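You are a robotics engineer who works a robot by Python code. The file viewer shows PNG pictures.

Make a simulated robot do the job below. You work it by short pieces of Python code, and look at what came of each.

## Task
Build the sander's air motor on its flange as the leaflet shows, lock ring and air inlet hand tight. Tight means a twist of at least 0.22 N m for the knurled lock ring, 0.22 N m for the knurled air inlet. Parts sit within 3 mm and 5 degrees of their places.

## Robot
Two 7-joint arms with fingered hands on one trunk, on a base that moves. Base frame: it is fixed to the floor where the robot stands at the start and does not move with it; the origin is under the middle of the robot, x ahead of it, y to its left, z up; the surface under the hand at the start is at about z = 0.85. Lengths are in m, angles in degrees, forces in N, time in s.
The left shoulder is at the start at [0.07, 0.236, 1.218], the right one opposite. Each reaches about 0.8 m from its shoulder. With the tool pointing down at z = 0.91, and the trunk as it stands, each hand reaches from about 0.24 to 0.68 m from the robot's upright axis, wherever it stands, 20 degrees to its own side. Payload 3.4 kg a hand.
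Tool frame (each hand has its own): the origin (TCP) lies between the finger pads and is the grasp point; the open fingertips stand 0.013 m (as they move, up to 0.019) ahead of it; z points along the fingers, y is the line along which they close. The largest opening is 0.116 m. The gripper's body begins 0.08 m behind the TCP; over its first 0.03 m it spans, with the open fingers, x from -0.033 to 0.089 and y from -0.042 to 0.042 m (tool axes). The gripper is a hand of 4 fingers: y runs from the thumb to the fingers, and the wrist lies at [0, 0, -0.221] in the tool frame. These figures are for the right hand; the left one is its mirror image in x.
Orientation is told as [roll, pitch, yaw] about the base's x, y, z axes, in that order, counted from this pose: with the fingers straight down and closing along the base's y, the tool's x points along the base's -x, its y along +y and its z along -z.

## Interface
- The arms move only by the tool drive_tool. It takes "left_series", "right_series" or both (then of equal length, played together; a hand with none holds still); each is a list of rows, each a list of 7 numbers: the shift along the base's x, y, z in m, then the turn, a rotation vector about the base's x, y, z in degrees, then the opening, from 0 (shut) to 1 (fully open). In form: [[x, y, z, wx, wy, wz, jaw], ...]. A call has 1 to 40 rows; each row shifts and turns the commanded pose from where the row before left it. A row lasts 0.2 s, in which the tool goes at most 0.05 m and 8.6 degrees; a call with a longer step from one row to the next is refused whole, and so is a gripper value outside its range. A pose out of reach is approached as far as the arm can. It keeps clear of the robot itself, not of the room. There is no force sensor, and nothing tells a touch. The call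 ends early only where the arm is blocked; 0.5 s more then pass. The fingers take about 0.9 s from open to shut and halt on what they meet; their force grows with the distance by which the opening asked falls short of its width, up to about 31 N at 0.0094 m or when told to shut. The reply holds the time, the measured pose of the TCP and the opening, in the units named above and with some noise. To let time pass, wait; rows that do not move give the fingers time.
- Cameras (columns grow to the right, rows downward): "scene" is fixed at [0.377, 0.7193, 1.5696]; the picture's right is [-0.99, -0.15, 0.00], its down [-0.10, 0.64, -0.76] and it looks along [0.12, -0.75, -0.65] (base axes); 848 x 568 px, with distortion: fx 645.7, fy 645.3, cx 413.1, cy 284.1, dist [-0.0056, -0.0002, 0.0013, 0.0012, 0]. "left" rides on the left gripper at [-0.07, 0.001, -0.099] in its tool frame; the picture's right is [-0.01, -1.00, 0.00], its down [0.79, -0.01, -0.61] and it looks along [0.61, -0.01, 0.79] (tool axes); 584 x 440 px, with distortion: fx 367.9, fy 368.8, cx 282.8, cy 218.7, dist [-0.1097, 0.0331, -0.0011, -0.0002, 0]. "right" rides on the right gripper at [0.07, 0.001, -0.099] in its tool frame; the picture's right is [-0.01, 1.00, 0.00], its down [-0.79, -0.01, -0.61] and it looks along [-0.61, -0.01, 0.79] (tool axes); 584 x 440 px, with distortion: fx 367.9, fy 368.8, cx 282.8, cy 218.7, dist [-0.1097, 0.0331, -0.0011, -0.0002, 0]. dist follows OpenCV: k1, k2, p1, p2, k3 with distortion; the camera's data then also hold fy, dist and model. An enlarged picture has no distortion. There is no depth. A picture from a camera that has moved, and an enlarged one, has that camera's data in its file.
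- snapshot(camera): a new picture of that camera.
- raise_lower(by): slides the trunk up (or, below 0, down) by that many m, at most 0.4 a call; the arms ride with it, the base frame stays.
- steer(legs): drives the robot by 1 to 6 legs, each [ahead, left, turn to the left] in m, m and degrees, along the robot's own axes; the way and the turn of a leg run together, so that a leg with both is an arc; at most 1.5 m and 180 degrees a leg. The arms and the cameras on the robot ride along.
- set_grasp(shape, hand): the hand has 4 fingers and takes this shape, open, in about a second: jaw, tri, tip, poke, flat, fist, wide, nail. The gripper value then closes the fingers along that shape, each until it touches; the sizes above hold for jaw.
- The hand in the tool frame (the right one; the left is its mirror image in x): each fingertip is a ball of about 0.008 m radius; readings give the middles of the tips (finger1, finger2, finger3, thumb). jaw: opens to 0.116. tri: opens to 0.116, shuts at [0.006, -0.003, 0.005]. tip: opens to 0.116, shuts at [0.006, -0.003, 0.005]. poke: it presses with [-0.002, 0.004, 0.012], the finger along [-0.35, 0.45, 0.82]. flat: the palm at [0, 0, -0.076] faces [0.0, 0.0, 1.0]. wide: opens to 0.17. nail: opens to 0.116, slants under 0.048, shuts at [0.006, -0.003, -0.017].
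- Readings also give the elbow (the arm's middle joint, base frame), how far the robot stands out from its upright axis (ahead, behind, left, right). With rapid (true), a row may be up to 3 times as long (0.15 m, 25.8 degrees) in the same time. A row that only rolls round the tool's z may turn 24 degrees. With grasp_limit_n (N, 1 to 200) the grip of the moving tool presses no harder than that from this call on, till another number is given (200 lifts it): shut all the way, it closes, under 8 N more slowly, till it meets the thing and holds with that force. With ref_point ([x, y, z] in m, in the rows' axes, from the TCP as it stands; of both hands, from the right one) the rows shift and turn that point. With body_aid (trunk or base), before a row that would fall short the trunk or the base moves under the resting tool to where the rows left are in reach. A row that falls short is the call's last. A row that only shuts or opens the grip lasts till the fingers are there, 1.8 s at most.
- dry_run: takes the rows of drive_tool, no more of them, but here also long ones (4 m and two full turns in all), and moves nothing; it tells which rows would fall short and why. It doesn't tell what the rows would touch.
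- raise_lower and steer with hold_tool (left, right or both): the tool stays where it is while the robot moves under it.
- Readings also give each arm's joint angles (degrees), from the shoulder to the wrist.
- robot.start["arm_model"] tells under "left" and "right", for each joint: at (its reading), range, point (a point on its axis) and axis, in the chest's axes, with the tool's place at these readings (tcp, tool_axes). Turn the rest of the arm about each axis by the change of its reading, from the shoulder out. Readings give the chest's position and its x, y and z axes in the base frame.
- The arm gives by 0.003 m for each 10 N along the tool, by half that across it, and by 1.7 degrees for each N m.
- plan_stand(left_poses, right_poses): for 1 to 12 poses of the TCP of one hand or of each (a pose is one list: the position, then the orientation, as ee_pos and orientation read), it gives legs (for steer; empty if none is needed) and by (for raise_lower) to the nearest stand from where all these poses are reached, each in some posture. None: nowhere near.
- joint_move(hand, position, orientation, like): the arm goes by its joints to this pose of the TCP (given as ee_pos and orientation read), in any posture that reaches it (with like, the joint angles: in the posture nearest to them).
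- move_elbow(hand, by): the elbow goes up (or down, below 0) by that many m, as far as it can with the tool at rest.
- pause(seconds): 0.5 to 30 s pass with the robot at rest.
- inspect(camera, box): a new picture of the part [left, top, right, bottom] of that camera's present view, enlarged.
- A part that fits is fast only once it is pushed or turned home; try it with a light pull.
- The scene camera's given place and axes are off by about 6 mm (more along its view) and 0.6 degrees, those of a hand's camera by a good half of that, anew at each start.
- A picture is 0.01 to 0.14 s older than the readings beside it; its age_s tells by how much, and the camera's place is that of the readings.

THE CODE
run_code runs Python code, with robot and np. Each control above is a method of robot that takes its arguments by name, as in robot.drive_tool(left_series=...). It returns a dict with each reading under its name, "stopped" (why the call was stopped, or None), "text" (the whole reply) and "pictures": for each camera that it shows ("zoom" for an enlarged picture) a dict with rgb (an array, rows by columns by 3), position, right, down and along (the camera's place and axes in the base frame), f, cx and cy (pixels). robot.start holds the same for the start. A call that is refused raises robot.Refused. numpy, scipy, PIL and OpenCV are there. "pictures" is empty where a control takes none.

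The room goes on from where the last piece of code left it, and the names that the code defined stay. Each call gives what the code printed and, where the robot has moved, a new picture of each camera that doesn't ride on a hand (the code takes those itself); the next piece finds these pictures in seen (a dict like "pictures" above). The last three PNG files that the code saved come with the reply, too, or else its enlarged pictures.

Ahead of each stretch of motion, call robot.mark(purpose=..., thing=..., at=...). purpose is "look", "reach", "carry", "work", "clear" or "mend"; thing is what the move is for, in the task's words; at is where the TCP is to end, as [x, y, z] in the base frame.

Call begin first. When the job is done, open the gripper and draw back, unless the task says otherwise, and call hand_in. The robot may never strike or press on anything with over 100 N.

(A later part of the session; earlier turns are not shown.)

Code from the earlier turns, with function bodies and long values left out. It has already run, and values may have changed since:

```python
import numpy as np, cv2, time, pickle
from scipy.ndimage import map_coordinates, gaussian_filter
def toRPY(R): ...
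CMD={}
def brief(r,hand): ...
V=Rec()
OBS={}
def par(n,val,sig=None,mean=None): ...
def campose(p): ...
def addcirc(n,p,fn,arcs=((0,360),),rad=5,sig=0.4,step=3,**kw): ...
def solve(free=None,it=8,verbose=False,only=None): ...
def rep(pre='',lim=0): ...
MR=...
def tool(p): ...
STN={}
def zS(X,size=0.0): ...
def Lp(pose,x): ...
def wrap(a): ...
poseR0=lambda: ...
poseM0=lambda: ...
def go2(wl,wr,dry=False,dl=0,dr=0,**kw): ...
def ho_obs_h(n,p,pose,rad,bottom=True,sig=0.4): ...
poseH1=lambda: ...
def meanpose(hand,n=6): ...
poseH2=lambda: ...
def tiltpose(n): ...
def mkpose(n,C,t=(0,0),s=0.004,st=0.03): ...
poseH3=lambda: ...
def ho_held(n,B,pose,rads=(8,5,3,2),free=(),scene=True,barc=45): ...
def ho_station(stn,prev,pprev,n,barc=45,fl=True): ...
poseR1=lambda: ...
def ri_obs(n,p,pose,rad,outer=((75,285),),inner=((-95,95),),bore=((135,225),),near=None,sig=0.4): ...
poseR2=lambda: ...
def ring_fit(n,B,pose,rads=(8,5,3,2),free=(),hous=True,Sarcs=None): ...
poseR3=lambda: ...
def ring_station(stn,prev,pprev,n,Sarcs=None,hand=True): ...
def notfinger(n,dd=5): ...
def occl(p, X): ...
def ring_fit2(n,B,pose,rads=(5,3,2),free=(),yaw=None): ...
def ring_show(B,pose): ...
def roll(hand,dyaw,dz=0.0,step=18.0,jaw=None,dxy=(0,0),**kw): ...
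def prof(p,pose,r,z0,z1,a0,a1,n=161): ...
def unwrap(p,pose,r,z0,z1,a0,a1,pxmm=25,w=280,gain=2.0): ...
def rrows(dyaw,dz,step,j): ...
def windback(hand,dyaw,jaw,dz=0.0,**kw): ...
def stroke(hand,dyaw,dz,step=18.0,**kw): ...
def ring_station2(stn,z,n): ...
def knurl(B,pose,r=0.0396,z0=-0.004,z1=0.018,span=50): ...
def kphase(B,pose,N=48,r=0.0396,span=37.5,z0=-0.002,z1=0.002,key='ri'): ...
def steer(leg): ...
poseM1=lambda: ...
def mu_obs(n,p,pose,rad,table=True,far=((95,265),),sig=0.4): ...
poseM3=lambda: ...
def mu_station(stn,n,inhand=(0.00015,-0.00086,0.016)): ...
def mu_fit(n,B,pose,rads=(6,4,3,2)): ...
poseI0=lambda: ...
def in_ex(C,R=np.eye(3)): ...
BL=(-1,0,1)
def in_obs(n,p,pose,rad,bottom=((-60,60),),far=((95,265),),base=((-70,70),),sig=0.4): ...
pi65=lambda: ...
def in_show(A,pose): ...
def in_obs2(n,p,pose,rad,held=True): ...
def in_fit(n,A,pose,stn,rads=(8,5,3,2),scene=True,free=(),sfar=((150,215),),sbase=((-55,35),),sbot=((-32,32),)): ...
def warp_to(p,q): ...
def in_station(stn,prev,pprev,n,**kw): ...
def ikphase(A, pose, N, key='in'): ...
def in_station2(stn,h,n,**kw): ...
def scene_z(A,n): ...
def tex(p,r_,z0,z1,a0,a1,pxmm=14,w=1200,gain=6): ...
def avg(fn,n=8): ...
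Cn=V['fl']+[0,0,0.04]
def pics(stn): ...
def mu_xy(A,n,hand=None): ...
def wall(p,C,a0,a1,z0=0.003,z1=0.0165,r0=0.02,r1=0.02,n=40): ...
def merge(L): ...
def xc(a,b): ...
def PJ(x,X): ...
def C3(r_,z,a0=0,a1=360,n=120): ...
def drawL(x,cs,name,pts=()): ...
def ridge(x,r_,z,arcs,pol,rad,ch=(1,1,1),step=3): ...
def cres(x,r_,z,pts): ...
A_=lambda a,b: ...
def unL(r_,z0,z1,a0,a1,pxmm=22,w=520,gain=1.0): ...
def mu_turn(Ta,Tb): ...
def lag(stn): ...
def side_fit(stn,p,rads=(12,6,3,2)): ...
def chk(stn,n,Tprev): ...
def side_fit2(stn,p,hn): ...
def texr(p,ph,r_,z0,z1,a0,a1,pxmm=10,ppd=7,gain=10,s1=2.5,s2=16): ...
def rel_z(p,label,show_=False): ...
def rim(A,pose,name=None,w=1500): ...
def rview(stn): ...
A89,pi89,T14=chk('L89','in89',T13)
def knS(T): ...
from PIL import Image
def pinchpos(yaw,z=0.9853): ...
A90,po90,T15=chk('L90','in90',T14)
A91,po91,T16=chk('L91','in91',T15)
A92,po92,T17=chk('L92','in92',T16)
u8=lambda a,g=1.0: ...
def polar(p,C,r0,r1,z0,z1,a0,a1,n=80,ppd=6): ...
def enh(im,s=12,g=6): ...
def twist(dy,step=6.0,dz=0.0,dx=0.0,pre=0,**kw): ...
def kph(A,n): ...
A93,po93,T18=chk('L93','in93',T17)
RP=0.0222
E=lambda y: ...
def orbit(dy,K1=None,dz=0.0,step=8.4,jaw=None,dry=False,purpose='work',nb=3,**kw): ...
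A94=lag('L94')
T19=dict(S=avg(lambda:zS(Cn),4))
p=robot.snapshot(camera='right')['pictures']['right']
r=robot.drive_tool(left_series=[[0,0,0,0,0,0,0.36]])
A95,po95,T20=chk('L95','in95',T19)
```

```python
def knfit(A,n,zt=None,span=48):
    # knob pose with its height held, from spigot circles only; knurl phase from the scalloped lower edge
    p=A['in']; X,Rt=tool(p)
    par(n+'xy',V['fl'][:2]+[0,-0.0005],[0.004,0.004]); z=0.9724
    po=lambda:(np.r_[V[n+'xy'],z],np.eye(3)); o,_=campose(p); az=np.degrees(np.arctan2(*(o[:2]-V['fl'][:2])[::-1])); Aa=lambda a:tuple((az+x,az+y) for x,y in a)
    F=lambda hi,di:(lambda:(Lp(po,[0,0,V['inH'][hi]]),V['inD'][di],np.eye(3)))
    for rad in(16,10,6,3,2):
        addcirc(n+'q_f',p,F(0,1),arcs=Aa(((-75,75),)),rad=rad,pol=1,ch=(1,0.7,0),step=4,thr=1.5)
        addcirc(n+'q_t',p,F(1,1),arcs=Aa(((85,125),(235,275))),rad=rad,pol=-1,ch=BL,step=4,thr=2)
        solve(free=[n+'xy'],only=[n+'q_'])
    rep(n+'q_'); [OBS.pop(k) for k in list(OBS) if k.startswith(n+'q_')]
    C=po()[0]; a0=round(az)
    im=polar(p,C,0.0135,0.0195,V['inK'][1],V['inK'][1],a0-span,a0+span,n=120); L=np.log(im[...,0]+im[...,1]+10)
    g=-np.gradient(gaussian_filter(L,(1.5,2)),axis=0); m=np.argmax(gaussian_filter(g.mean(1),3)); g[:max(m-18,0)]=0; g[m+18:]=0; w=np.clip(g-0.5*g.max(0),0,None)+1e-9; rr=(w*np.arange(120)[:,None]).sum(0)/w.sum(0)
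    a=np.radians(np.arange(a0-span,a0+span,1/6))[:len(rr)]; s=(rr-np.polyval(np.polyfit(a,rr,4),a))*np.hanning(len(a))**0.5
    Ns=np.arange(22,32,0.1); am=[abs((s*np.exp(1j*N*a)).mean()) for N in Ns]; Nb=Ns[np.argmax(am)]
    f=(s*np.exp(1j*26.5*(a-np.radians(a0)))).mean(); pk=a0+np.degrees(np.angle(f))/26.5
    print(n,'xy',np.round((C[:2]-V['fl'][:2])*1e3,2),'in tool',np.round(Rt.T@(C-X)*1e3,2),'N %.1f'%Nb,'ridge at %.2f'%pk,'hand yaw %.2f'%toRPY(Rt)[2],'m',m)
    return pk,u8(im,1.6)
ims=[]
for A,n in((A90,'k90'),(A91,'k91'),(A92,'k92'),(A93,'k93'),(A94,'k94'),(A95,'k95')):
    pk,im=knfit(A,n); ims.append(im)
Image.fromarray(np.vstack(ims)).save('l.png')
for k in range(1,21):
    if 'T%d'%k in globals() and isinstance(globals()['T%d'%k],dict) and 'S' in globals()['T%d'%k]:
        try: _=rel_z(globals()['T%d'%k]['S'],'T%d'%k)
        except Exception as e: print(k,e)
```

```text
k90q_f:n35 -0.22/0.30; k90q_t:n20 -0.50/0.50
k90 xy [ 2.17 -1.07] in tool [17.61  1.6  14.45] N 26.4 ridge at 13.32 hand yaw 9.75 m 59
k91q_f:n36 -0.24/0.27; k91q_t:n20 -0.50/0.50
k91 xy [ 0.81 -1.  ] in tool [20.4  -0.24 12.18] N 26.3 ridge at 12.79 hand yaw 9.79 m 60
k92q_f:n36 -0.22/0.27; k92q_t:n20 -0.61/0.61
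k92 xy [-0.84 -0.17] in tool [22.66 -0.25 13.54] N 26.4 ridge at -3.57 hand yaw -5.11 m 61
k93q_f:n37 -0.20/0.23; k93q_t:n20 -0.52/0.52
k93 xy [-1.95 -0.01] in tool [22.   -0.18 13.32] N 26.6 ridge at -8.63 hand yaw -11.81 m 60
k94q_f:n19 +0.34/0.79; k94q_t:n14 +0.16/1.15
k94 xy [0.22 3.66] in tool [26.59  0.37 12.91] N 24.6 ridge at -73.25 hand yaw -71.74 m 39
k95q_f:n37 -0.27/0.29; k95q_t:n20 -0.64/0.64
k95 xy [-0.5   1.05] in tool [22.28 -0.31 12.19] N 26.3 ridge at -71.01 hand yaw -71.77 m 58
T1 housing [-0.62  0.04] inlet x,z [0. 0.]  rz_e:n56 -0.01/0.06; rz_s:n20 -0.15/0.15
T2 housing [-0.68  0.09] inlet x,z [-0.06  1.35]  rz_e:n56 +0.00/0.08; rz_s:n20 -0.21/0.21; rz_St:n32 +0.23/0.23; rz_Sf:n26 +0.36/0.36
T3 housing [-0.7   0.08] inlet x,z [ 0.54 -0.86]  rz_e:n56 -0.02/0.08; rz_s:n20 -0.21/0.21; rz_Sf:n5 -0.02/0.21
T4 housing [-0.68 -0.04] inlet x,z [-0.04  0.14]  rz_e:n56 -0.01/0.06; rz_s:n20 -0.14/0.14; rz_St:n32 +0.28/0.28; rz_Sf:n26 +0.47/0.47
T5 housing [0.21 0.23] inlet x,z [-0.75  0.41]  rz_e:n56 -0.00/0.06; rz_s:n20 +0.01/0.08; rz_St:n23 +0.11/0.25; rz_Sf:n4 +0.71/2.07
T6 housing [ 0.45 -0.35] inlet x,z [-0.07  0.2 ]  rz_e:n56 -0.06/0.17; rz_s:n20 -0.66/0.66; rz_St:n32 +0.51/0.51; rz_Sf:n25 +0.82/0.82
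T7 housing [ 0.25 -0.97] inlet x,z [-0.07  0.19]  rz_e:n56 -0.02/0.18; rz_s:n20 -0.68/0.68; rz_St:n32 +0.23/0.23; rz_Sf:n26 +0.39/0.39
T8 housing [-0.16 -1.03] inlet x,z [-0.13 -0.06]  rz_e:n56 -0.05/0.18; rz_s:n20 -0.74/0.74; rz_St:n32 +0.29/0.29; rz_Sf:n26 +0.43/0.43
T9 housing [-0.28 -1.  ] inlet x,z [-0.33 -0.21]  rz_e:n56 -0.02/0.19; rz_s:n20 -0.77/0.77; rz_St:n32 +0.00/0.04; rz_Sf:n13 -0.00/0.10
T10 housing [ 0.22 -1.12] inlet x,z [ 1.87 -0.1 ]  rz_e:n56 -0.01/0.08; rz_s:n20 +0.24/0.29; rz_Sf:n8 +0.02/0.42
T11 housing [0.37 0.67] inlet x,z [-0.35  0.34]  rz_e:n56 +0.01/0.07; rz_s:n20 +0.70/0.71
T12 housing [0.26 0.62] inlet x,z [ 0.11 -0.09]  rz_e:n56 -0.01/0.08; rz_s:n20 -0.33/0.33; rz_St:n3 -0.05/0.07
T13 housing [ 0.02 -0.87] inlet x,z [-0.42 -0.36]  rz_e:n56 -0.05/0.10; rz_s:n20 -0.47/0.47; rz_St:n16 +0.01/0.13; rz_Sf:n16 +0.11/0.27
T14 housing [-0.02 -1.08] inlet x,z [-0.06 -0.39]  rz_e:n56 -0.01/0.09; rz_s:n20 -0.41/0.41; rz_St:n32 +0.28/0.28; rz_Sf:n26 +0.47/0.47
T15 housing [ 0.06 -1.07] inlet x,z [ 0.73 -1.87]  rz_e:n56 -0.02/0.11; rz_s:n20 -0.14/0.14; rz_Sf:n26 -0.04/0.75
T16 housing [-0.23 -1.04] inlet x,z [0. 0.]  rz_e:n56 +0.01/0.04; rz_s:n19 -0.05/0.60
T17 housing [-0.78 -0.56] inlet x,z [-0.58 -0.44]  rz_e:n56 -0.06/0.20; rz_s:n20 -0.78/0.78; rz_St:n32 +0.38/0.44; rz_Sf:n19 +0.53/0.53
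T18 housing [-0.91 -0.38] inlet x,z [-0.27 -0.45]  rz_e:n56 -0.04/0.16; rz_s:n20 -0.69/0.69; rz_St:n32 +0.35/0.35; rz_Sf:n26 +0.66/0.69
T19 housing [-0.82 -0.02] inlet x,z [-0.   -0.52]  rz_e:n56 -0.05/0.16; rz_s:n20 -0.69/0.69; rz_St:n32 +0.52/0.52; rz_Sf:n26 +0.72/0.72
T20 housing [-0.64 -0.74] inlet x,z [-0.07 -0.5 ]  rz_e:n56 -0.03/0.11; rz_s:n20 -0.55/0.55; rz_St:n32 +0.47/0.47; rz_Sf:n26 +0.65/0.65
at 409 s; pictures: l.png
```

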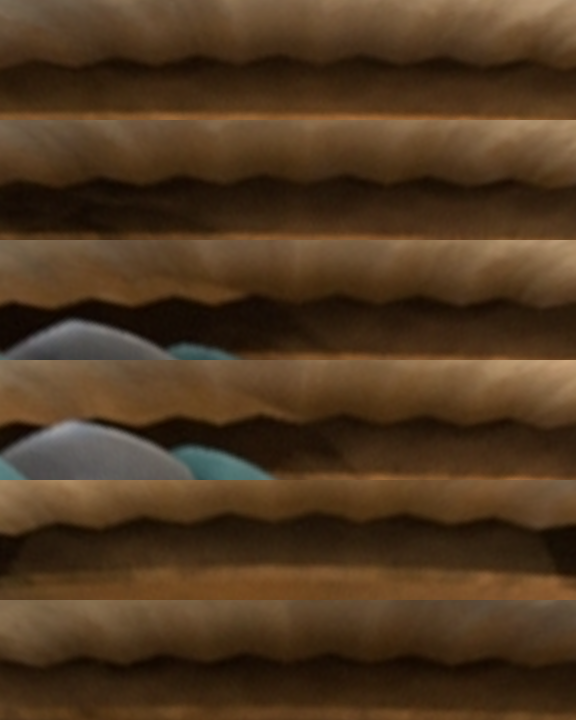

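```python
for nm in sorted([k for k in STN if k.startswith('R') and k[1:].isdigit() and int(k[1:])>=20],key=lambda k:int(k[1:])):
    b=STN[nm]['base']; c=STN[nm]['cmd']; Rt=b['R']@MR['right'].T; X=np.array(b['position'])-Rt@np.array([0.07,0.001,-0.099])
    print(nm,'cmd',np.round(c[0],4),np.round(c[1],1), 'err',np.round((X-c[0])*1e3,2),np.round([wrap(a) for a in toRPY(Rt)-c[1]],2), {k:(v if not hasattr(v,'shape') else '') for k,v in STN[nm].items() if k not in('base','cmd')})
print([k for k in V if k.startswith('ri')][:30])
for k in('riD','riH','hoD','hoH'):
    if k in V: print(k,V[k])
```

```text
.0012], [-0.0032, 1.0, 0.0071], [0.0012, -0.0071, 1.0]], "left joints allow a turn about the tool's z of": [170.0, -170.0], "right joints allow a turn about the tool's z of": [230.0, -190.0]}}
R41 cmd [ 0.4684 -0.0682  0.9288] [  0. -69.  75.] err [ 0.55 -0.12  1.54] [ 0.47 -0.22 -0.68] {'read': {'stopped': None, 'time': 351.4, 'left_ee_pos': [0.4677, -0.0625, 0.986], 'left_orientation': [0.2, 0.1, 21.5], 'left_finger_gap': 0.0336, 'left_shape': 'jaw', 'left_fingertips': [[-0.0192, 0.0259, 0.0054], [0.0186, 0.0258, 0.005], [0.0198, -0.0262, 0.0043], [-0.0185, -0.0264, 0.0048]], 'left_joint angles': [89.4, 2.2, -90.4, 74.3, -90.5, 89.4, 3.4], 'left_elbow': [0.3455, 0.2194, 1.2103], 'right_ee_pos': [0.4678, -0.0688, 0.9299], 'right_orientation': [0.4, -69.2, 74.5], 'right_finger_gap': 0.0908, 'right_shape': 'jaw', 'right_fingertips': [[0.0189, 0.0534, 0.0051], [-0.0192, 0.0529, 0.0046], [-0.0196, -0.053, 0.0049], [0.019, -0.053, 0.0042]], 'right_joint angles': [49.7, 59.8, -78.8, 104.6, -37.3, 26.4, 2.0], 'right_elbow': [0.1971, -0.4605, 1.1144], 'trunk travel left (down, up)': [-0.72, 0.22], 'robot x, y, heading': [-0.0043, -0.0021, 0.4], 'stands out': [0.56, 0.263, 0.291, 0.529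], 'chest position': [0.0023, -0.0012, 1.2144], 'chest axes': [[1.0, 0.0036, -0.0027], [-0.0036, 1.0, 0.0017], [0.0027, -0.0017, 1.0]], "left joints allow a turn about the tool's z of": [170.0, -170.0], "right joints allow a turn about the tool's z of": [230.0, -190.0]}}
R42 cmd [ 0.4684 -0.0682  0.9288] [  0. -69.  75.] err [0.46 0.29 1.59] [ 0.46 -0.19 -0.67] {'read': {'stopped': None, 'time': 353.1, 'left_ee_pos': [0.4677, -0.0621, 0.986], 'left_orientation': [0.2, 0.1, 21.5], 'left_finger_gap': 0.0336, 'left_shape': 'jaw', 'left_fingertips': [[-0.0192, 0.0259, 0.0054], [0.0186, 0.0258, 0.005], [0.0198, -0.0262, 0.0043], [-0.0185, -0.0264, 0.0048]], 'left_joint angles': [89.4, 2.2, -90.4, 74.3, -90.5, 89.4, 3.4], 'left_elbow': [0.3455, 0.2194, 1.2103], 'right_ee_pos': [0.4677, -0.0684, 0.93], 'right_orientation': [0.3, -69.1, 74.5], 'right_finger_gap': 0.0709, 'right_shape': 'jaw', 'right_fingertips': [[0.019, 0.0469, 0.004], [-0.0183, 0.0395, 0.0054], [-0.0198, -0.038, 0.005], [0.0191, -0.0465, 0.0054]], 'right_joint angles': [49.8, 59.8, -78.8, 104.7, -37.3, 26.3, 2.1], 'right_elbow': [0.1971, -0.4605, 1.1144], 'trunk travel left (down, up)': [-0.72, 0.22], 'robot x, y, heading': [-0.0043, -0.0021, 0.4], 'stands out': [0.56, 0.263, 0.292, 0.529], 'chest position': [0.0021, -0.0009, 1.2148], 'chest axes': [[1.0, 0.0034, -0.0028], [-0.0034, 1.0, 0.0012], [0.0028, -0.0012, 1.0]], "left joints allow a turn about the tool's z of": [170.0, -170.0], "right joints allow a turn about the tool's z of": [230.0, -190.0]}}
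R43 cmd [ 0.4684 -0.0682  0.9288] [  0. -69.  75.] err [0.58 0.02 1.1 ] [ 0.68 -0.   -0.8 ] {'read': {'stopped': None, 'time': 355.9, 'left_ee_pos': [0.4682, -0.0655, 0.9855], 'left_orientation': [0.2, 0.1, 21.5], 'left_finger_gap': 0.008, 'left_shape': 'jaw', 'left_fingertips': [[-0.0189, 0.0071, 0.0022], [0.0188, 0.0087, 0.0027], [0.019, -0.0106, 0.0022], [-0.0207, -0.0049, 0.0023]], 'left_joint angles': [89.4, 1.4, -90.4, 73.2, -90.5, 89.5, 3.1], 'left_elbow': [0.3432, 0.2149, 1.2144], 'right_ee_pos': [0.4678, -0.0684, 0.9297], 'right_orientation': [0.4, -69.0, 74.5], 'right_finger_gap': 0.0603, 'right_shape': 'jaw', 'right_fingertips': [[0.019, 0.0421, 0.0052], [-0.0187, 0.034, 0.0053], [-0.0188, -0.0338, 0.0057], [0.0188, -0.0401, 0.0046]], 'right_joint angles': [49.8, 59.8, -78.8, 104.6, -37.3, 26.4, 2.1], 'right_elbow': [0.1971, -0.4605, 1.1144], 'trunk travel left (down, up)': [-0.72, 0.22], 'robot x, y, heading': [-0.0043, -0.0021, 0.4], 'stands out': [0.561, 0.263, 0.29, 0.528], 'chest position': [0.0022, -0.0004, 1.2148], 'chest axes': [[1.0, 0.0035, -0.0028], [-0.0035, 1.0, 0.0008], [0.0028, -0.0008, 1.0]], "left joints allow a turn about the tool's z of": [170.0, -170.0], "right joints allow a turn about the tool's z of": [230.0, -190.0]}}
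R44 cmd [ 0.4684 -0.0682  0.9288] [  0. -69.  75.] err [-0.71  1.13  2.02] [ 0.8   0.18 -0.7 ] {'read': {'stopped': None, 'time': 357.4, 'left_ee_pos': [0.4677, -0.0653, 0.9873], 'left_orientation': [0.1, 0.1, 9.9], 'left_finger_gap': 0.0045, 'left_shape': 'jaw', 'left_fingertips': [[-0.019, 0.0078, 0.0035], [0.0197, 0.0036, 0.0013], [0.0188, -0.0075, 0.0021], [-0.02, 0.0003, 0.0008]], 'left_joint angles': [89.6, 1.2, -90.3, 73.1, -90.3, 89.6, -8.4], 'left_elbow': [0.3421, 0.2122, 1.2136], 'right_ee_pos': [0.4675, -0.0685, 0.9295], 'right_orientation': [0.7, -68.8, 74.4], 'right_finger_gap': 0.0598, 'right_shape': 'jaw', 'right_fingertips': [[0.0188, 0.0409, 0.0056], [-0.0187, 0.034, 0.0053], [-0.0185, -0.0333, 0.0041], [0.0188, -0.0401, 0.0046]], 'right_joint angles': [50.2, 59.8, -79.2, 104.6, -37.7, 26.5, 2.7], 'right_elbow': [0.1945, -0.4566, 1.1146], 'trunk travel left (down, up)': [-0.72, 0.22], 'robot x, y, heading': [-0.0043, -0.0022, 0.4], 'stands out': [0.564, 0.263, 0.29, 0.528], 'chest position': [0.0019, -0.0006, 1.2149], 'chest axes': [[1.0, 0.0033, -0.0026], [-0.0033, 1.0, 0.001], [0.0026, -0.0009, 1.0]], "left joints allow a turn about the tool's z of": [160.0, -180.0], "right joints allow a turn about the tool's z of": [230.0, -190.0]}}
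R45 cmd [ 0.4684 -0.0682  0.9288] [  0. -69.  75.] err [0.34 1.84 0.41] [ 0.68  0.38 -0.75] {'read': {'stopped': None, 'time': 365.1, 'left_ee_pos': [0.4876, -0.0628, 0.9849], 'left_orientation': [-0.1, 0.2, 9.8], 'left_finger_gap': 0.0066, 'left_shape': 'jaw', 'left_fingertips': [[-0.018, 0.0054, 0.0037], [0.0196, 0.0203, 0.0045], [0.0192, -0.0199, 0.004], [-0.0195, -0.0019, 0.0036]], 'left_joint angles': [89.3, 0.0, -90.5, 67.6, -90.4, 89.4, -12.8], 'left_elbow': [0.3426, 0.2079, 1.2102], 'right_ee_pos': [0.4678, -0.0683, 0.9295], 'right_orientation': [0.5, -68.8, 74.5], 'right_finger_gap': 0.0584, 'right_shape': 'jaw', 'right_fingertips': [[0.0188, 0.0409, 0.0056], [-0.0187, 0.0343, 0.0047], [-0.0188, -0.0318, 0.0051], [0.0188, -0.0401, 0.0046]], 'right_joint angles': [50.3, 59.9, -79.4, 104.8, -37.9, 26.3, 2.8], 'right_elbow': [0.1977, -0.4581, 1.1161], 'trunk travel left (down, up)': [-0.72, 0.22], 'robot x, y, heading': [-0.0043, -0.0021, 0.4], 'stands out': [0.585, 0.263, 0.287, 0.528], 'chest position': [0.004, -0.0019, 1.2148], 'chest axes': [[1.0, 0.0034, -0.0035], [-0.0034, 1.0, 0.0012], [0.0035, -0.0011, 1.0]], "left joints allow a turn about the tool's z of": [150.0, -180.0], "right joints allow a turn about the tool's z of": [230.0, -190.0]}}
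R46 cmd [ 0.4684 -0.0682  0.9288] [  0. -69.  75.] err [-0.36  0.5   0.99] [ 0.71  0.39 -0.68] {'read': {'stopped': None, 'time': 378.5, 'left_ee_pos': [0.4892, -0.0671, 0.9849], 'left_orientation': [0.2, 0.4, -5.0], 'left_finger_gap': 0.0074, 'left_shape': 'jaw', 'left_fingertips': [[-0.0189, 0.0066, 0.0043], [0.0193, 0.0179, 0.0035], [0.0196, -0.0179, 0.003], [-0.0191, 0.0021, -0.0002]], 'left_joint angles': [89.5, -1.2, -90.4, 66.0, -90.2, 89.6, -28.0], 'left_elbow': [0.3414, 0.2039, 1.2137], 'right_ee_pos': [0.4672, -0.0691, 0.9278], 'right_orientation': [0.6, -68.8, 74.3], 'right_finger_gap': 0.059, 'right_shape': 'jaw', 'right_fingertips': [[0.0186, 0.0421, 0.0037], [-0.0185, 0.0352, 0.0042], [-0.0195, -0.0318, 0.0036], [0.0185, -0.0395, 0.0049]], 'right_joint angles': [50.3, 60.0, -79.4, 104.9, -37.9, 26.2, 2.8], 'right_elbow': [0.1977, -0.4581, 1.1161], 'trunk travel left (down, up)': [-0.72, 0.22], 'robot x, y, heading': [-0.0042, -0.0022, 0.4], 'stands out': [0.587, 0.263, 0.288, 0.529], 'chest position': [0.0045, -0.0019, 1.2142], 'chest axes': [[1.0, 0.0033, -0.0043], [-0.0033, 1.0, 0.0017], [0.0043, -0.0017, 1.0]], "left joints allow a turn about the tool's z of": [140.0, -200.0], "right joints allow a turn about the tool's z of": [230.0, -190.0]}}
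['ri', 'riD', 'riH', 'ri1', 'riB', 'riL', 'riT', 'ri2', 'ri3']
riD [0.0396 0.0335]
riH [0.0158]
hoD [0.0352 0.0324 0.0117 0.0065]
hoH [0.0043 0.0429 0.0621]
at 409 s; pictures: none, as the robot has not moved
```

```python
for nm in sorted([k for k in STN if k.startswith('R') and k[1:].isdigit() and 24<=int(k[1:])<=40],key=lambda k:int(k[1:])):
    b=STN[nm]['base']; c=STN[nm]['cmd']; Rt=b['R']@MR['right'].T; X=np.array(b['position'])-Rt@np.array([0.07,0.001,-0.099]); rd=STN[nm].get('read',{})
    print(nm,'t',rd.get('time'),'cmd',np.round(c[0],4),np.round(c[1],1), 'err',np.round((X-c[0])*1e3,1),np.round([wrap(a) for a in toRPY(Rt)-c[1]],2),'reply yaw err',round(wrap(rd['right_orientation'][2]-c[1][2]),2),'tips',(np.array(rd['right_fingertips'])[:,1:]*1e3).round(1).tolist())
print()
for nm in sorted([k for k in STN if k.startswith('L') and k[1:].isdigit() and 68<=int(k[1:])<=95],key=lambda k:int(k[1:])):
    c=STN[nm]['cmd']; rd=STN[nm].get('read',{})
    print(nm,'t',rd.get('time'),'z',round(c[0][2],4),'yaw',round(c[1][2],1),'reply yaw err',round(wrap(rd['left_orientation'][2]-c[1][2]),2),'dz',round((rd['left_ee_pos'][2]-c[0][2])*1e3,1),'tips',(np.array(rd['left_fingertips'])[:,1:]*1e3).round(1).tolist())
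```

```text
R24 t 249.0 cmd [ 0.7658 -0.2623  0.985 ] [0. 0. 5.] err [-3.2 -3.6  1.3] [ 0.14 -0.03 -0.27] reply yaw err -0.2 tips [[43.2, 5.3], [41.8, 5.0], [-41.3, 5.7], [-43.3, 4.5]]
R25 t 251.4 cmd [ 0.8326 -0.2662  0.8664] [0. 0. 5.] err [-1.2 -3.   0.9] [ 0.04  0.08 -0.12] reply yaw err -0.2 tips [[29.6, 4.2], [29.9, 4.7], [-30.1, 4.1], [-29.6, 3.7]]
R26 t 254.0 cmd [ 0.8316 -0.2666  0.8664] [0. 0. 5.] err [-1.8 -3.1  0.3] [ 0.1   0.09 -0.17] reply yaw err -0.2 tips [[16.5, 3.5], [16.7, 4.2], [-17.3, 3.2], [-17.8, 3.9]]
R27 t 256.4 cmd [ 0.7716 -0.2266  0.9914] [0. 0. 5.] err [-2.5 -2.7 -0.4] [ 0.13  0.05 -0.25] reply yaw err -0.2 tips [[16.5, 3.5], [16.7, 4.2], [-17.3, 3.2], [-17.4, 3.9]]
R28 t 258.8 cmd [ 0.5528 -0.2248  0.9914] [0.  0.  5.4] err [ 2.6 -3.6 -0.6] [ 0.11  0.15 -0.32] reply yaw err -0.4 tips [[16.5, 3.5], [16.7, 4.2], [-17.3, 3.2], [-17.4, 3.9]]
R29 t 261.6 cmd [ 0.4682 -0.0648  0.996 ] [0. 0. 8.] err [-1.   1.4  0. ] [-0.09  0.31 -0.13] reply yaw err -0.2 tips [[16.5, 3.5], [16.7, 4.2], [-16.0, 4.0], [-17.4, 3.9]]
R30 t 263.6 cmd [ 0.4684 -0.0654  0.9815] [0. 0. 8.] err [-0.6  0.7  1.2] [ 0.09  0.48 -0.25] reply yaw err -0.2 tips [[16.5, 3.5], [14.4, 4.1], [-16.0, 4.0], [-17.4, 3.9]]
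R31 t 265.5 cmd [ 0.4681 -0.0648  0.967 ] [0. 0. 8.] err [-0.   0.2  1.3] [-0.12  0.45 -0.32] reply yaw err -0.2 tips [[16.5, 3.5], [14.4, 4.1], [-16.0, 4.0], [-17.4, 3.9]]
R32 t 266.8 cmd [ 0.4681 -0.0648  0.967 ] [0. 0. 8.] err [-0.8  1.   0.4] [-0.06  0.43 -0.25] reply yaw err -0.2 tips [[32.7, 5.1], [32.7, 4.3], [-33.4, 4.1], [-33.4, 4.6]]
R33 t 328.4 cmd [ 0.46 -0.3   1.03] [0. 0. 8.] err [-0.4  1.   1.1] [-0.08  0.19 -0.28] reply yaw err -0.2 tips [[53.8, 5.3], [54.1, 5.1], [-53.2, 4.0], [-54.3, 5.1]]
R34 t 332.1 cmd [ 0.45   -0.1317  0.9414] [  0. -69.  75.] err [0.3 0.7 1.1] [ 0.22 -0.19 -0.22] reply yaw err -0.4 tips [[65.6, 4.6], [65.9, 3.6], [-66.1, 3.7], [-66.4, 5.1]]
R35 t 333.8 cmd [ 0.4669 -0.0735  0.9288] [  0. -69.  75.] err [-0.6  1.2  3.1] [ 0.37 -0.07 -0.45] reply yaw err -0.5 tips [[47.8, 7.7], [47.4, 6.9], [-48.0, 8.2], [-52.0, 7.1]]
R36 t 335.7 cmd [ 0.4669 -0.0735  0.9288] [  0. -69.  75.] err [-0.4  1.   3.2] [ 0.37 -0.06 -0.44] reply yaw err -0.4 tips [[46.5, 4.0], [40.3, 5.5], [-38.9, 4.5], [-45.2, 4.8]]
R37 t 338.2 cmd [ 0.4669 -0.0735  0.9288] [  0. -69.  75.] err [-0.3  0.8  2.1] [ 0.45  0.01 -0.32] reply yaw err -0.3 tips [[43.0, 4.6], [36.2, 4.6], [-37.4, 5.0], [-42.7, 4.3]]
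R38 t 340.3 cmd [ 0.4669 -0.0735  0.9288] [  0. -69.  75.] err [-1.6 -3.6  0.5] [ 0.36  0.49 -0.41] reply yaw err -0.4 tips [[38.3, 3.6], [34.5, 3.7], [-34.3, 3.8], [-37.3, 3.7]]
R39 t 345.0 cmd [ 0.4669 -0.0735  0.9288] [  0. -69.  75.] err [-1.9 -9.2 -0.7] [ 0.28  0.65 -0.41] reply yaw err -0.4 tips [[35.1, 3.6], [34.7, 5.0], [-32.5, 4.4], [-33.8, 2.5]]
R40 t 349.6 cmd [ 0.4677 -0.0706  0.9288] [  0. -69.  75.] err [ -3.3 -11.9  -0.4] [ 0.22  0.6  -0.3 ] reply yaw err -0.3 tips [[35.1, 3.6], [34.7, 5.0], [-32.5, 4.4], [-34.2, 4.0]]

L68 t 279.7 z 0.9887 yaw 182.0 reply yaw err -0.2 dz 0.8 tips [[10.3, 2.2], [12.3, 3.7], [-11.6, 3.9], [-10.1, 4.3]]
L69 t 280.8 z 0.9867 yaw 182.0 reply yaw err -0.2 dz 2.5 tips [[10.3, 2.2], [12.3, 3.7], [-11.6, 3.9], [-10.1, 4.3]]
L70 t 285.8 z 0.986 yaw -140.0 reply yaw err 0.0 dz 1.6 tips [[10.3, 2.2], [11.6, 3.5], [-11.6, 3.9], [-10.1, 4.3]]
L71 t 290.7 z 0.9875 yaw 182.0 reply yaw err 0.0 dz 0.8 tips [[25.9, 5.2], [25.8, 4.9], [-25.0, 4.5], [-25.8, 5.0]]
L72 t 296.1 z 0.9862 yaw -140.0 reply yaw err -0.1 dz -0.2 tips [[10.7, 3.4], [10.9, 3.6], [-12.7, 3.2], [-11.6, 3.0]]
L73 t 300.7 z 0.9868 yaw 184.0 reply yaw err -0.2 dz 0.5 tips [[25.4, 3.7], [25.9, 4.7], [-25.3, 5.2], [-26.5, 4.9]]
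L74 t 307.5 z 0.9867 yaw -142.0 reply yaw err 0.0 dz 0.8 tips [[10.8, 2.7], [12.0, 3.7], [-11.0, 3.9], [-8.7, 2.7]]
L75 t 308.5 z 0.9867 yaw -149.0 reply yaw err 0.0 dz 0.9 tips [[10.9, 3.5], [12.0, 3.7], [-11.0, 3.9], [-8.7, 2.7]]
L76 t 313.9 z 0.9871 yaw 183.0 reply yaw err -0.1 dz -0.1 tips [[25.7, 5.5], [26.1, 5.4], [-25.7, 5.2], [-27.1, 4.5]]
L77 t 320.4 z 0.9837 yaw -142.0 reply yaw err -0.1 dz 0.8 tips [[11.0, 2.7], [11.6, 3.4], [-12.1, 3.1], [-9.5, 3.8]]
L78 t 324.8 z 0.9858 yaw 120.0 reply yaw err 0.0 dz 0.7 tips [[24.6, 5.1], [25.7, 5.0], [-26.1, 4.2], [-25.9, 4.8]]
L79 t 328.4 z 0.9805 yaw 50.0 reply yaw err -0.1 dz 0.9 tips [[4.7, 0.5], [1.9, 0.4], [-6.9, 0.6], [-3.0, -0.5]]
L80 t 335.7 z 0.9855 yaw 105.0 reply yaw err -0.2 dz 1.1 tips [[26.1, 5.1], [25.7, 4.9], [-26.3, 4.1], [-26.3, 5.5]]
L81 t 338.2 z 0.9839 yaw 80.0 reply yaw err -0.3 dz -0.2 tips [[9.1, 4.0], [12.4, 4.1], [-16.1, 4.9], [-7.9, 1.4]]
L82 t 340.3 z 0.9839 yaw 10.0 reply yaw err -0.4 dz 0.4 tips [[4.2, 2.1], [6.3, 2.2], [-9.0, 3.3], [-4.3, -0.3]]
L83 t 342.7 z 0.9839 yaw -65.0 reply yaw err -0.4 dz -0.4 tips [[4.2, 2.1], [4.1, 2.5], [-8.1, 2.1], [-3.7, -0.5]]
L84 t 345.0 z 0.9839 yaw -143.0 reply yaw err -0.3 dz 2.7 tips [[7.4, 4.1], [-6.8, -2.8], [-12.3, 4.2], [2.3, -1.4]]
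L85 t 349.6 z 0.9852 yaw 22.0 reply yaw err -0.7 dz 1.1 tips [[25.9, 5.4], [25.8, 5.0], [-26.2, 4.3], [-26.4, 4.8]]
L86 t 351.4 z 0.9852 yaw 22.0 reply yaw err -0.5 dz 0.8 tips [[25.9, 5.4], [25.8, 5.0], [-26.2, 4.3], [-26.4, 4.8]]
L87 t 353.1 z 0.9852 yaw 22.0 reply yaw err -0.5 dz 0.8 tips [[25.9, 5.4], [25.8, 5.0], [-26.2, 4.3], [-26.4, 4.8]]
L88 t 355.9 z 0.9852 yaw 22.0 reply yaw err -0.5 dz 0.2 tips [[7.1, 2.2], [8.7, 2.7], [-10.6, 2.2], [-4.9, 2.3]]
L89 t 357.4 z 0.9852 yaw 10.0 reply yaw err -0.1 dz 2.0 tips [[7.8, 3.5], [3.6, 1.3], [-7.5, 2.1], [0.3, 0.8]]
L90 t 359.3 z 0.9853 yaw 10.0 reply yaw err -0.3 dz 1.0 tips [[29.3, 4.4], [28.0, 5.0], [-28.7, 4.4], [-29.6, 5.0]]
L91 t 365.1 z 0.984 yaw 10.0 reply yaw err -0.2 dz 0.9 tips [[5.4, 3.7], [20.3, 4.5], [-19.9, 4.0], [-1.9, 3.6]]
L92 t 378.5 z 0.984 yaw -5.0 reply yaw err 0.0 dz 0.9 tips [[6.6, 4.3], [17.9, 3.5], [-17.9, 3.0], [2.1, -0.2]]
L93 t 395.2 z 0.9835 yaw -11.5 reply yaw err -0.2 dz 1.8 tips [[6.6, 4.3], [17.9, 3.5], [-17.9, 3.0], [2.7, -0.1]]
L94 t 406.3 z 0.9835 yaw -71.5 reply yaw err -0.2 dz 1.4 tips [[6.6, 4.3], [16.0, 3.5], [-14.4, 2.5], [2.7, -0.1]]
L95 t 408.7 z 0.9835 yaw -71.5 reply yaw err -0.3 dz 1.0 tips [[29.2, 5.6], [29.2, 4.5], [-29.0, 4.8], [-29.8, 4.3]]
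at 409 s; pictures: none, as the robot has not moved
```

```python
L_=[]
for nm in STN:
    rd=STN[nm].get('read',{}); b=STN[nm]['base']
    if rd.get('time') and 185<=rd['time']<=249:
        h=b['cam']; c=STN[nm]['cmd']
        if h not in('left','right'): continue
        Rt=b['R']@MR[h].T; X=np.array(b['position'])-Rt@np.array([0.07 if h=='right' else -0.07,0.001,-0.099])
        print(nm,h,'t',rd.get('time'),'cmd',np.round(c[0],4),np.round(c[1],1), 'err',np.round((X-c[0])*1e3,1),'pic yaw',round(wrap(toRPY(Rt)[2]-c[1][2]),2),'reply',round(wrap(rd[h+'_orientation'][2]-c[1][2]),2),'tips',(np.array(rd[h+'_fingertips'])[:,1:]*1e3).round(1).tolist())
```

```text
R7 right t 185.5 cmd [ 0.4683 -0.0651  0.936 ] [ 0.  0. 10.] err [-0.9  1.2  2.7] pic yaw 0.09 reply 0.1 tips [[32.8, 4.4], [33.3, 3.9], [-31.4, 4.0], [-32.0, 3.6]]
R8 right t 188.3 cmd [ 0.4687 -0.065   0.9356] [ 0.  0. 10.] err [-1.3  0.5  2.7] pic yaw 0.04 reply 0.1 tips [[49.0, 4.5], [49.2, 3.1], [-49.3, 4.7], [-50.0, 5.4]]
R9 right t 194.2 cmd [ 0.344  -0.5525  0.925 ] [  0.   0. 165.] err [-0.   2.   2.7] pic yaw -0.24 reply -0.2 tips [[58.5, 5.3], [59.4, 5.5], [-59.3, 4.6], [-59.2, 4.9]]
R10 right t 195.8 cmd [ 0.344  -0.5523  0.8638] [  0.   0. 165.] err [-0.7  1.1  1.9] pic yaw -0.2 reply -0.2 tips [[50.4, 4.8], [50.4, 4.7], [-49.4, 5.5], [-51.3, 5.0]]
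R11 right t 197.9 cmd [ 0.3444 -0.5523  0.8628] [  0.   0. 165.] err [-1.3  0.   3.2] pic yaw -0.16 reply -0.2 tips [[41.9, 4.2], [40.9, 5.4], [-40.2, 5.1], [-40.2, 3.7]]
R12 right t 204.2 cmd [ 0.4684 -0.0651  0.974 ] [  0.   0. 315.] err [-0.8 -0.7  1.8] pic yaw -0.2 reply -0.1 tips [[40.6, 4.3], [40.9, 5.4], [-40.2, 5.1], [-40.2, 3.7]]
R13 right t 206.7 cmd [ 0.4684 -0.0645  0.9245] [  0.   0. 315.] err [-1.1  0.3  2.2] pic yaw -0.15 reply -0.2 tips [[40.6, 4.3], [40.9, 5.4], [-40.2, 5.1], [-40.2, 3.7]]
R14 right t 208.3 cmd [ 0.4683 -0.0648  0.9185] [  0.   0. 315.] err [-0.5  0.3  4.6] pic yaw -0.2 reply -0.2 tips [[40.6, 4.3], [40.9, 5.4], [-40.2, 5.1], [-40.2, 3.7]]
R15 right t 213.2 cmd [ 0.4686 -0.0649  0.917 ] [0. 0. 0.] err [-1.2  0.9  4.9] pic yaw 0.2 reply 0.2 tips [[40.6, 4.3], [39.8, 5.6], [-40.2, 5.1], [-40.2, 3.7]]
R16 right t 217.6 cmd [ 0.4686 -0.0649  0.9173] [  0.   0. 320.] err [-1.4  1.   2.6] pic yaw 0.02 reply 0.0 tips [[49.6, 3.4], [48.3, 4.9], [-49.4, 4.7], [-49.1, 4.1]]
R17 right t 222.6 cmd [ 0.4686 -0.0649  0.9157] [ 0.  0. -6.] err [-1.5 -1.1  2.2] pic yaw 0.01 reply 0.1 tips [[40.7, 4.1], [40.8, 4.6], [-39.8, 5.3], [-39.9, 3.6]]
R18 right t 227.2 cmd [ 0.4686 -0.0649  0.9157] [  0.   0. 320.] err [-0.7 -0.4  1.8] pic yaw -0.01 reply 0.0 tips [[49.3, 4.5], [49.1, 4.6], [-49.3, 4.2], [-49.3, 3.5]]
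R19 right t 232.6 cmd [ 0.4686 -0.0649  0.9143] [ 0.  0. -6.] err [-2.  -0.8  1.9] pic yaw -0.15 reply -0.1 tips [[41.5, 5.4], [40.0, 4.1], [-39.7, 5.8], [-39.9, 5.0]]
R20 right t 237.2 cmd [ 0.4686 -0.0649  0.9148] [  0.   0. 322.] err [-0.7 -0.4  1.7] pic yaw -0.03 reply 0.1 tips [[49.8, 4.9], [48.8, 5.2], [-48.7, 5.0], [-48.6, 3.9]]
R21 right t 242.0 cmd [ 0.4686 -0.0649  0.9137] [ 0.  0. 60.] err [-1.6 -1.2  1.4] pic yaw 1.73 reply 1.7 tips [[39.2, 5.3], [42.5, 4.3], [-41.1, 5.0], [-39.5, 4.1]]
R22 right t 243.5 cmd [ 0.4686 -0.0649  0.9137] [ 0.  0. 60.] err [-0.7  1.2  2. ] pic yaw 0.09 reply 0.1 tips [[50.9, 4.3], [52.3, 5.2], [-51.2, 5.6], [-51.1, 4.8]]
R24 right t 249.0 cmd [ 0.7658 -0.2623  0.985 ] [0. 0. 5.] err [-3.2 -3.6  1.3] pic yaw -0.27 reply -0.2 tips [[43.2, 5.3], [41.8, 5.0], [-41.3, 5.7], [-43.3, 4.5]]
at 409 s; pictures: none, as the robot has not moved
```

```python
dd=np.r_[-0.0033*E(CMD['left'][1][2]),0.0]; tgt=CMD['left'][0]+dd
robot.mark(purpose='reach',thing='air inlet',at=[float(x) for x in tgt])
rows=[[float(dd[0]),float(dd[1]),0.,0,0,0,0.36],[0,0,0,0,0,0,0.0]]
r=robot.drive_tool(left_series=rows,grasp_limit_n=12); CMD['left'][0]=tgt; CMD['left'][2]=0.0; brief(r,'left')
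print('right',r['right_fingertips'], r['right_ee_pos'], r['right_orientation'],r['right_joint angles'],'chest',r['chest position'],r['chest axes'][2])
A96=lag('L96'); pk,im=knfit(A96,'k96'); T21=dict(S=avg(lambda:zS(Cn),4)); mu_turn(T20,T21)
Image.fromarray(np.hstack([u8(A95['in']['rgb'],1.2),u8(A96['in']['rgb'],1.2)])).save('l.png')
Image.fromarray(np.hstack([u8(T20['S']['rgb'],1.3),u8(T21['S']['rgb'],1.3)])).save('s.png')
```

```text
t 414.4 stop None left pos [0.4728, -0.0841, 0.9834] ori [0.0, 0.3, -71.8] gap 0.0081 q [89.6, -3.1, -90.8, 67.5, -90.3, 89.2, -91.4]
   cmd [ 0.4748 -0.0816  0.9835] [  0.    0.  -71.5] 0.0 meas-cmd mm [-2.  -2.5 -0.1] tips [[-0.0193, 0.0045, 0.0035], [0.0194, 0.0204, 0.004], [0.0187, -0.0195, 0.0041], [-0.0192, -0.0029, 0.0033]]
right [[0.0186, 0.0421, 0.0037], [-0.0194, 0.0339, 0.0053], [-0.0186, -0.0314, 0.005], [0.0185, -0.0395, 0.0049]] [0.4672, -0.069, 0.9281] [0.8, -68.7, 74.1] [50.3, 59.9, -79.4, 104.8, -37.9, 26.2, 2.9] chest [0.0029, -0.0039, 1.2146] [0.0037, -0.002, 1.0]
bs_L96_0:n7 -0.11/0.28; bs_L96_2:n17 +0.01/0.13

tool-cmd [-0.62 -0.3   0.64]
yaw lag: picture -0.31, reading -0.32, -0.30
k96q_f:n37 -0.23/0.28; k96q_t:n20 -0.72/0.72
k96 xy [-0.36  1.21] in tool [19.06 -0.38 11.84] N 26.3 ridge at -70.96 hand yaw -71.81 m 59
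frame noise 1.097859246685365; muffler offset [-0.27 -0.88] [-0.29 -0.87] turn [(0.0, np.float64(2.72)), (-106.5, np.float64(0.29)), (18.5, np.float64(0.26)), (-42.0, np.float64(0.26))]
at 420 s; pictures: scene, l.png, s.png
```

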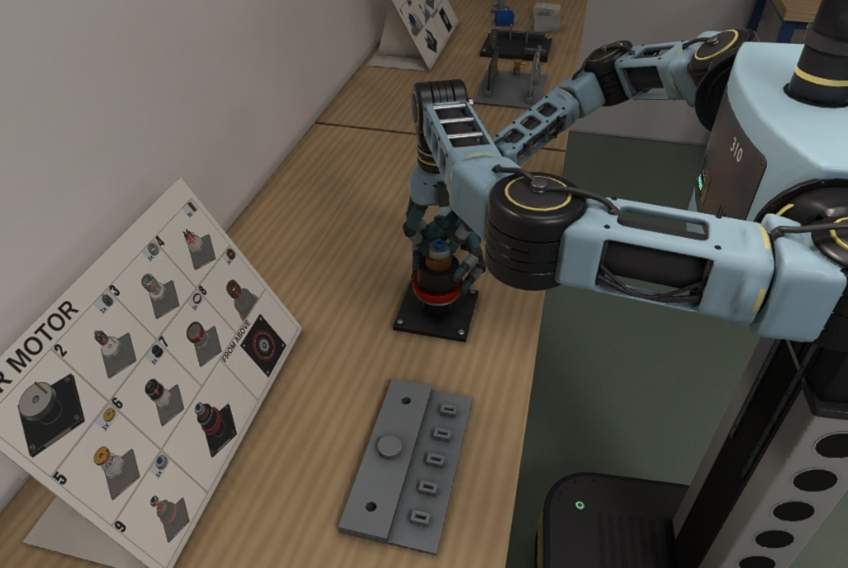

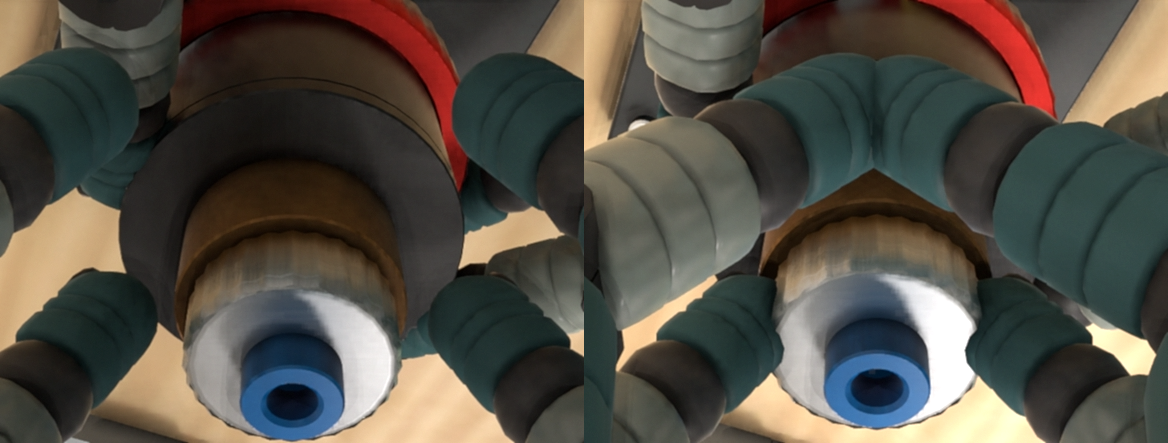

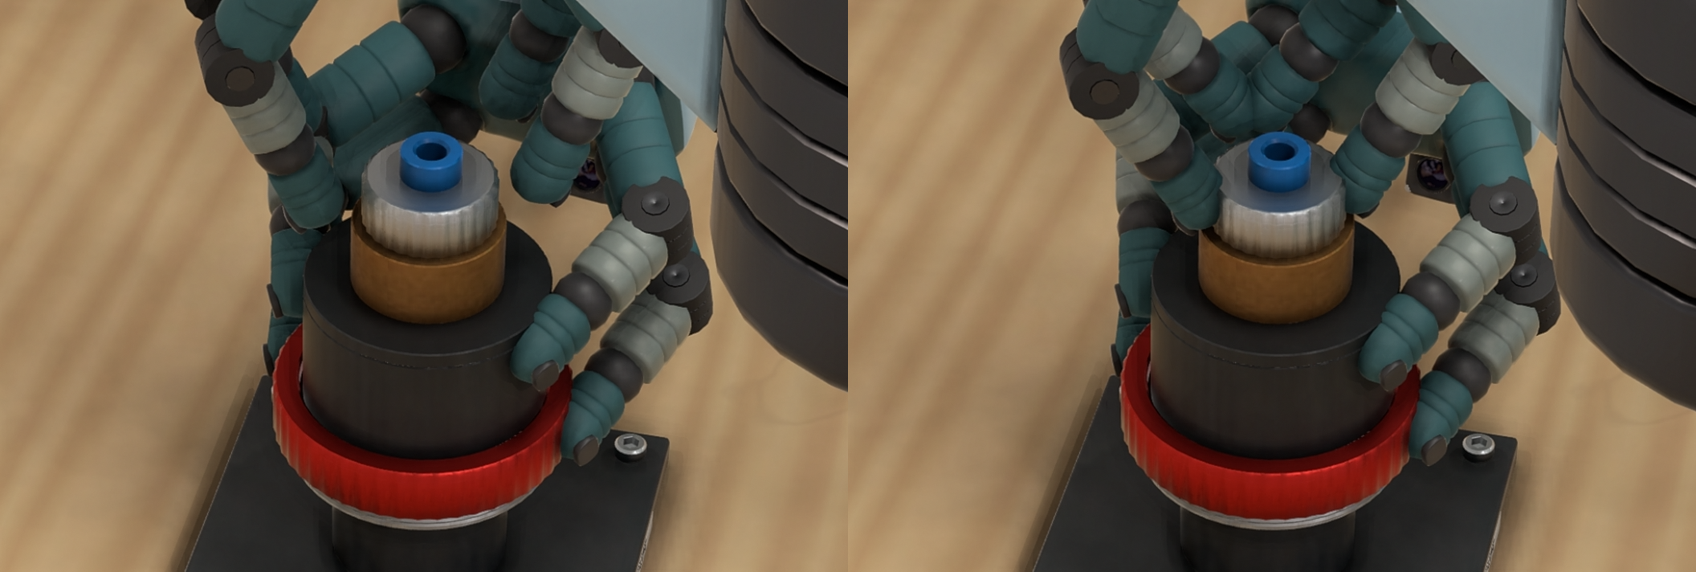

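```python
RP=0.0191
r=orbit(-8,step=8.4)
A97=lag('L97'); pk,im=knfit(A97,'k97'); T22=dict(S=avg(lambda:zS(Cn),4)); mu_turn(T21,T22)
Image.fromarray(np.hstack([u8(A96['in']['rgb'],1.2),u8(A97['in']['rgb'],1.2)])).save('l.png')
Image.fromarray(np.hstack([u8(T21['S']['rgb'],1.3),u8(T22['S']['rgb'],1.3)])).save('s.png')
Image.fromarray(np.vstack([knS(T) for T in(T20,T21,T22)])).save('r.png')
```

```text
t 421.0 stop None left pos [0.4699, -0.0841, 0.9832] ori [0.1, 0.4, -79.4] gap 0.0079 q [89.6, -2.9, -90.9, 68.2, -90.3, 89.3, -98.5]
   cmd [ 0.4722 -0.0823  0.9835] [  0.    0.  -79.5] 0.0 meas-cmd mm [-2.3 -1.8 -0.3] tips [[-0.0188, 0.0058, 0.0034], [0.0193, 0.0191, 0.0041], [0.019, -0.0186, 0.0044], [-0.0191, -0.0038, 0.0036]]
right [[0.0186, 0.0421, 0.0037], [-0.0194, 0.0339, 0.0053], [-0.0186, -0.0314, 0.005], [0.0185, -0.0395, 0.0049]] [0.4672, -0.0689, 0.9281] [0.8, -68.6, 74.2] [50.3, 59.9, -79.4, 104.9, -37.9, 26.1, 2.9] chest [0.003, -0.0039, 1.2146] [0.0038, -0.0021, 1.0]
bs_L97_2:n16 +0.03/0.18

tool-cmd [-1.22 -0.45  0.27]
yaw lag: picture -0.07, reading -0.06, 0.10
k97q_f:n36 -0.34/0.39; k97q_t:n20 -1.01/1.01
k97 xy [-0.48  0.55] in tool [18.32  0.13 11.51] N 26.3 ridge at -84.77 hand yaw -79.57 m 57
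frame noise 1.0988062295545047; muffler offset [-0.29 -0.87] [-0.26 -0.85] turn [(-0.5, np.float64(2.74)), (-43.0, np.float64(0.34)), (42.0, np.float64(0.27)), (-21.0, np.float64(0.23))]
at 426 s; pictures: scene, l.png, s.png, r.png
```

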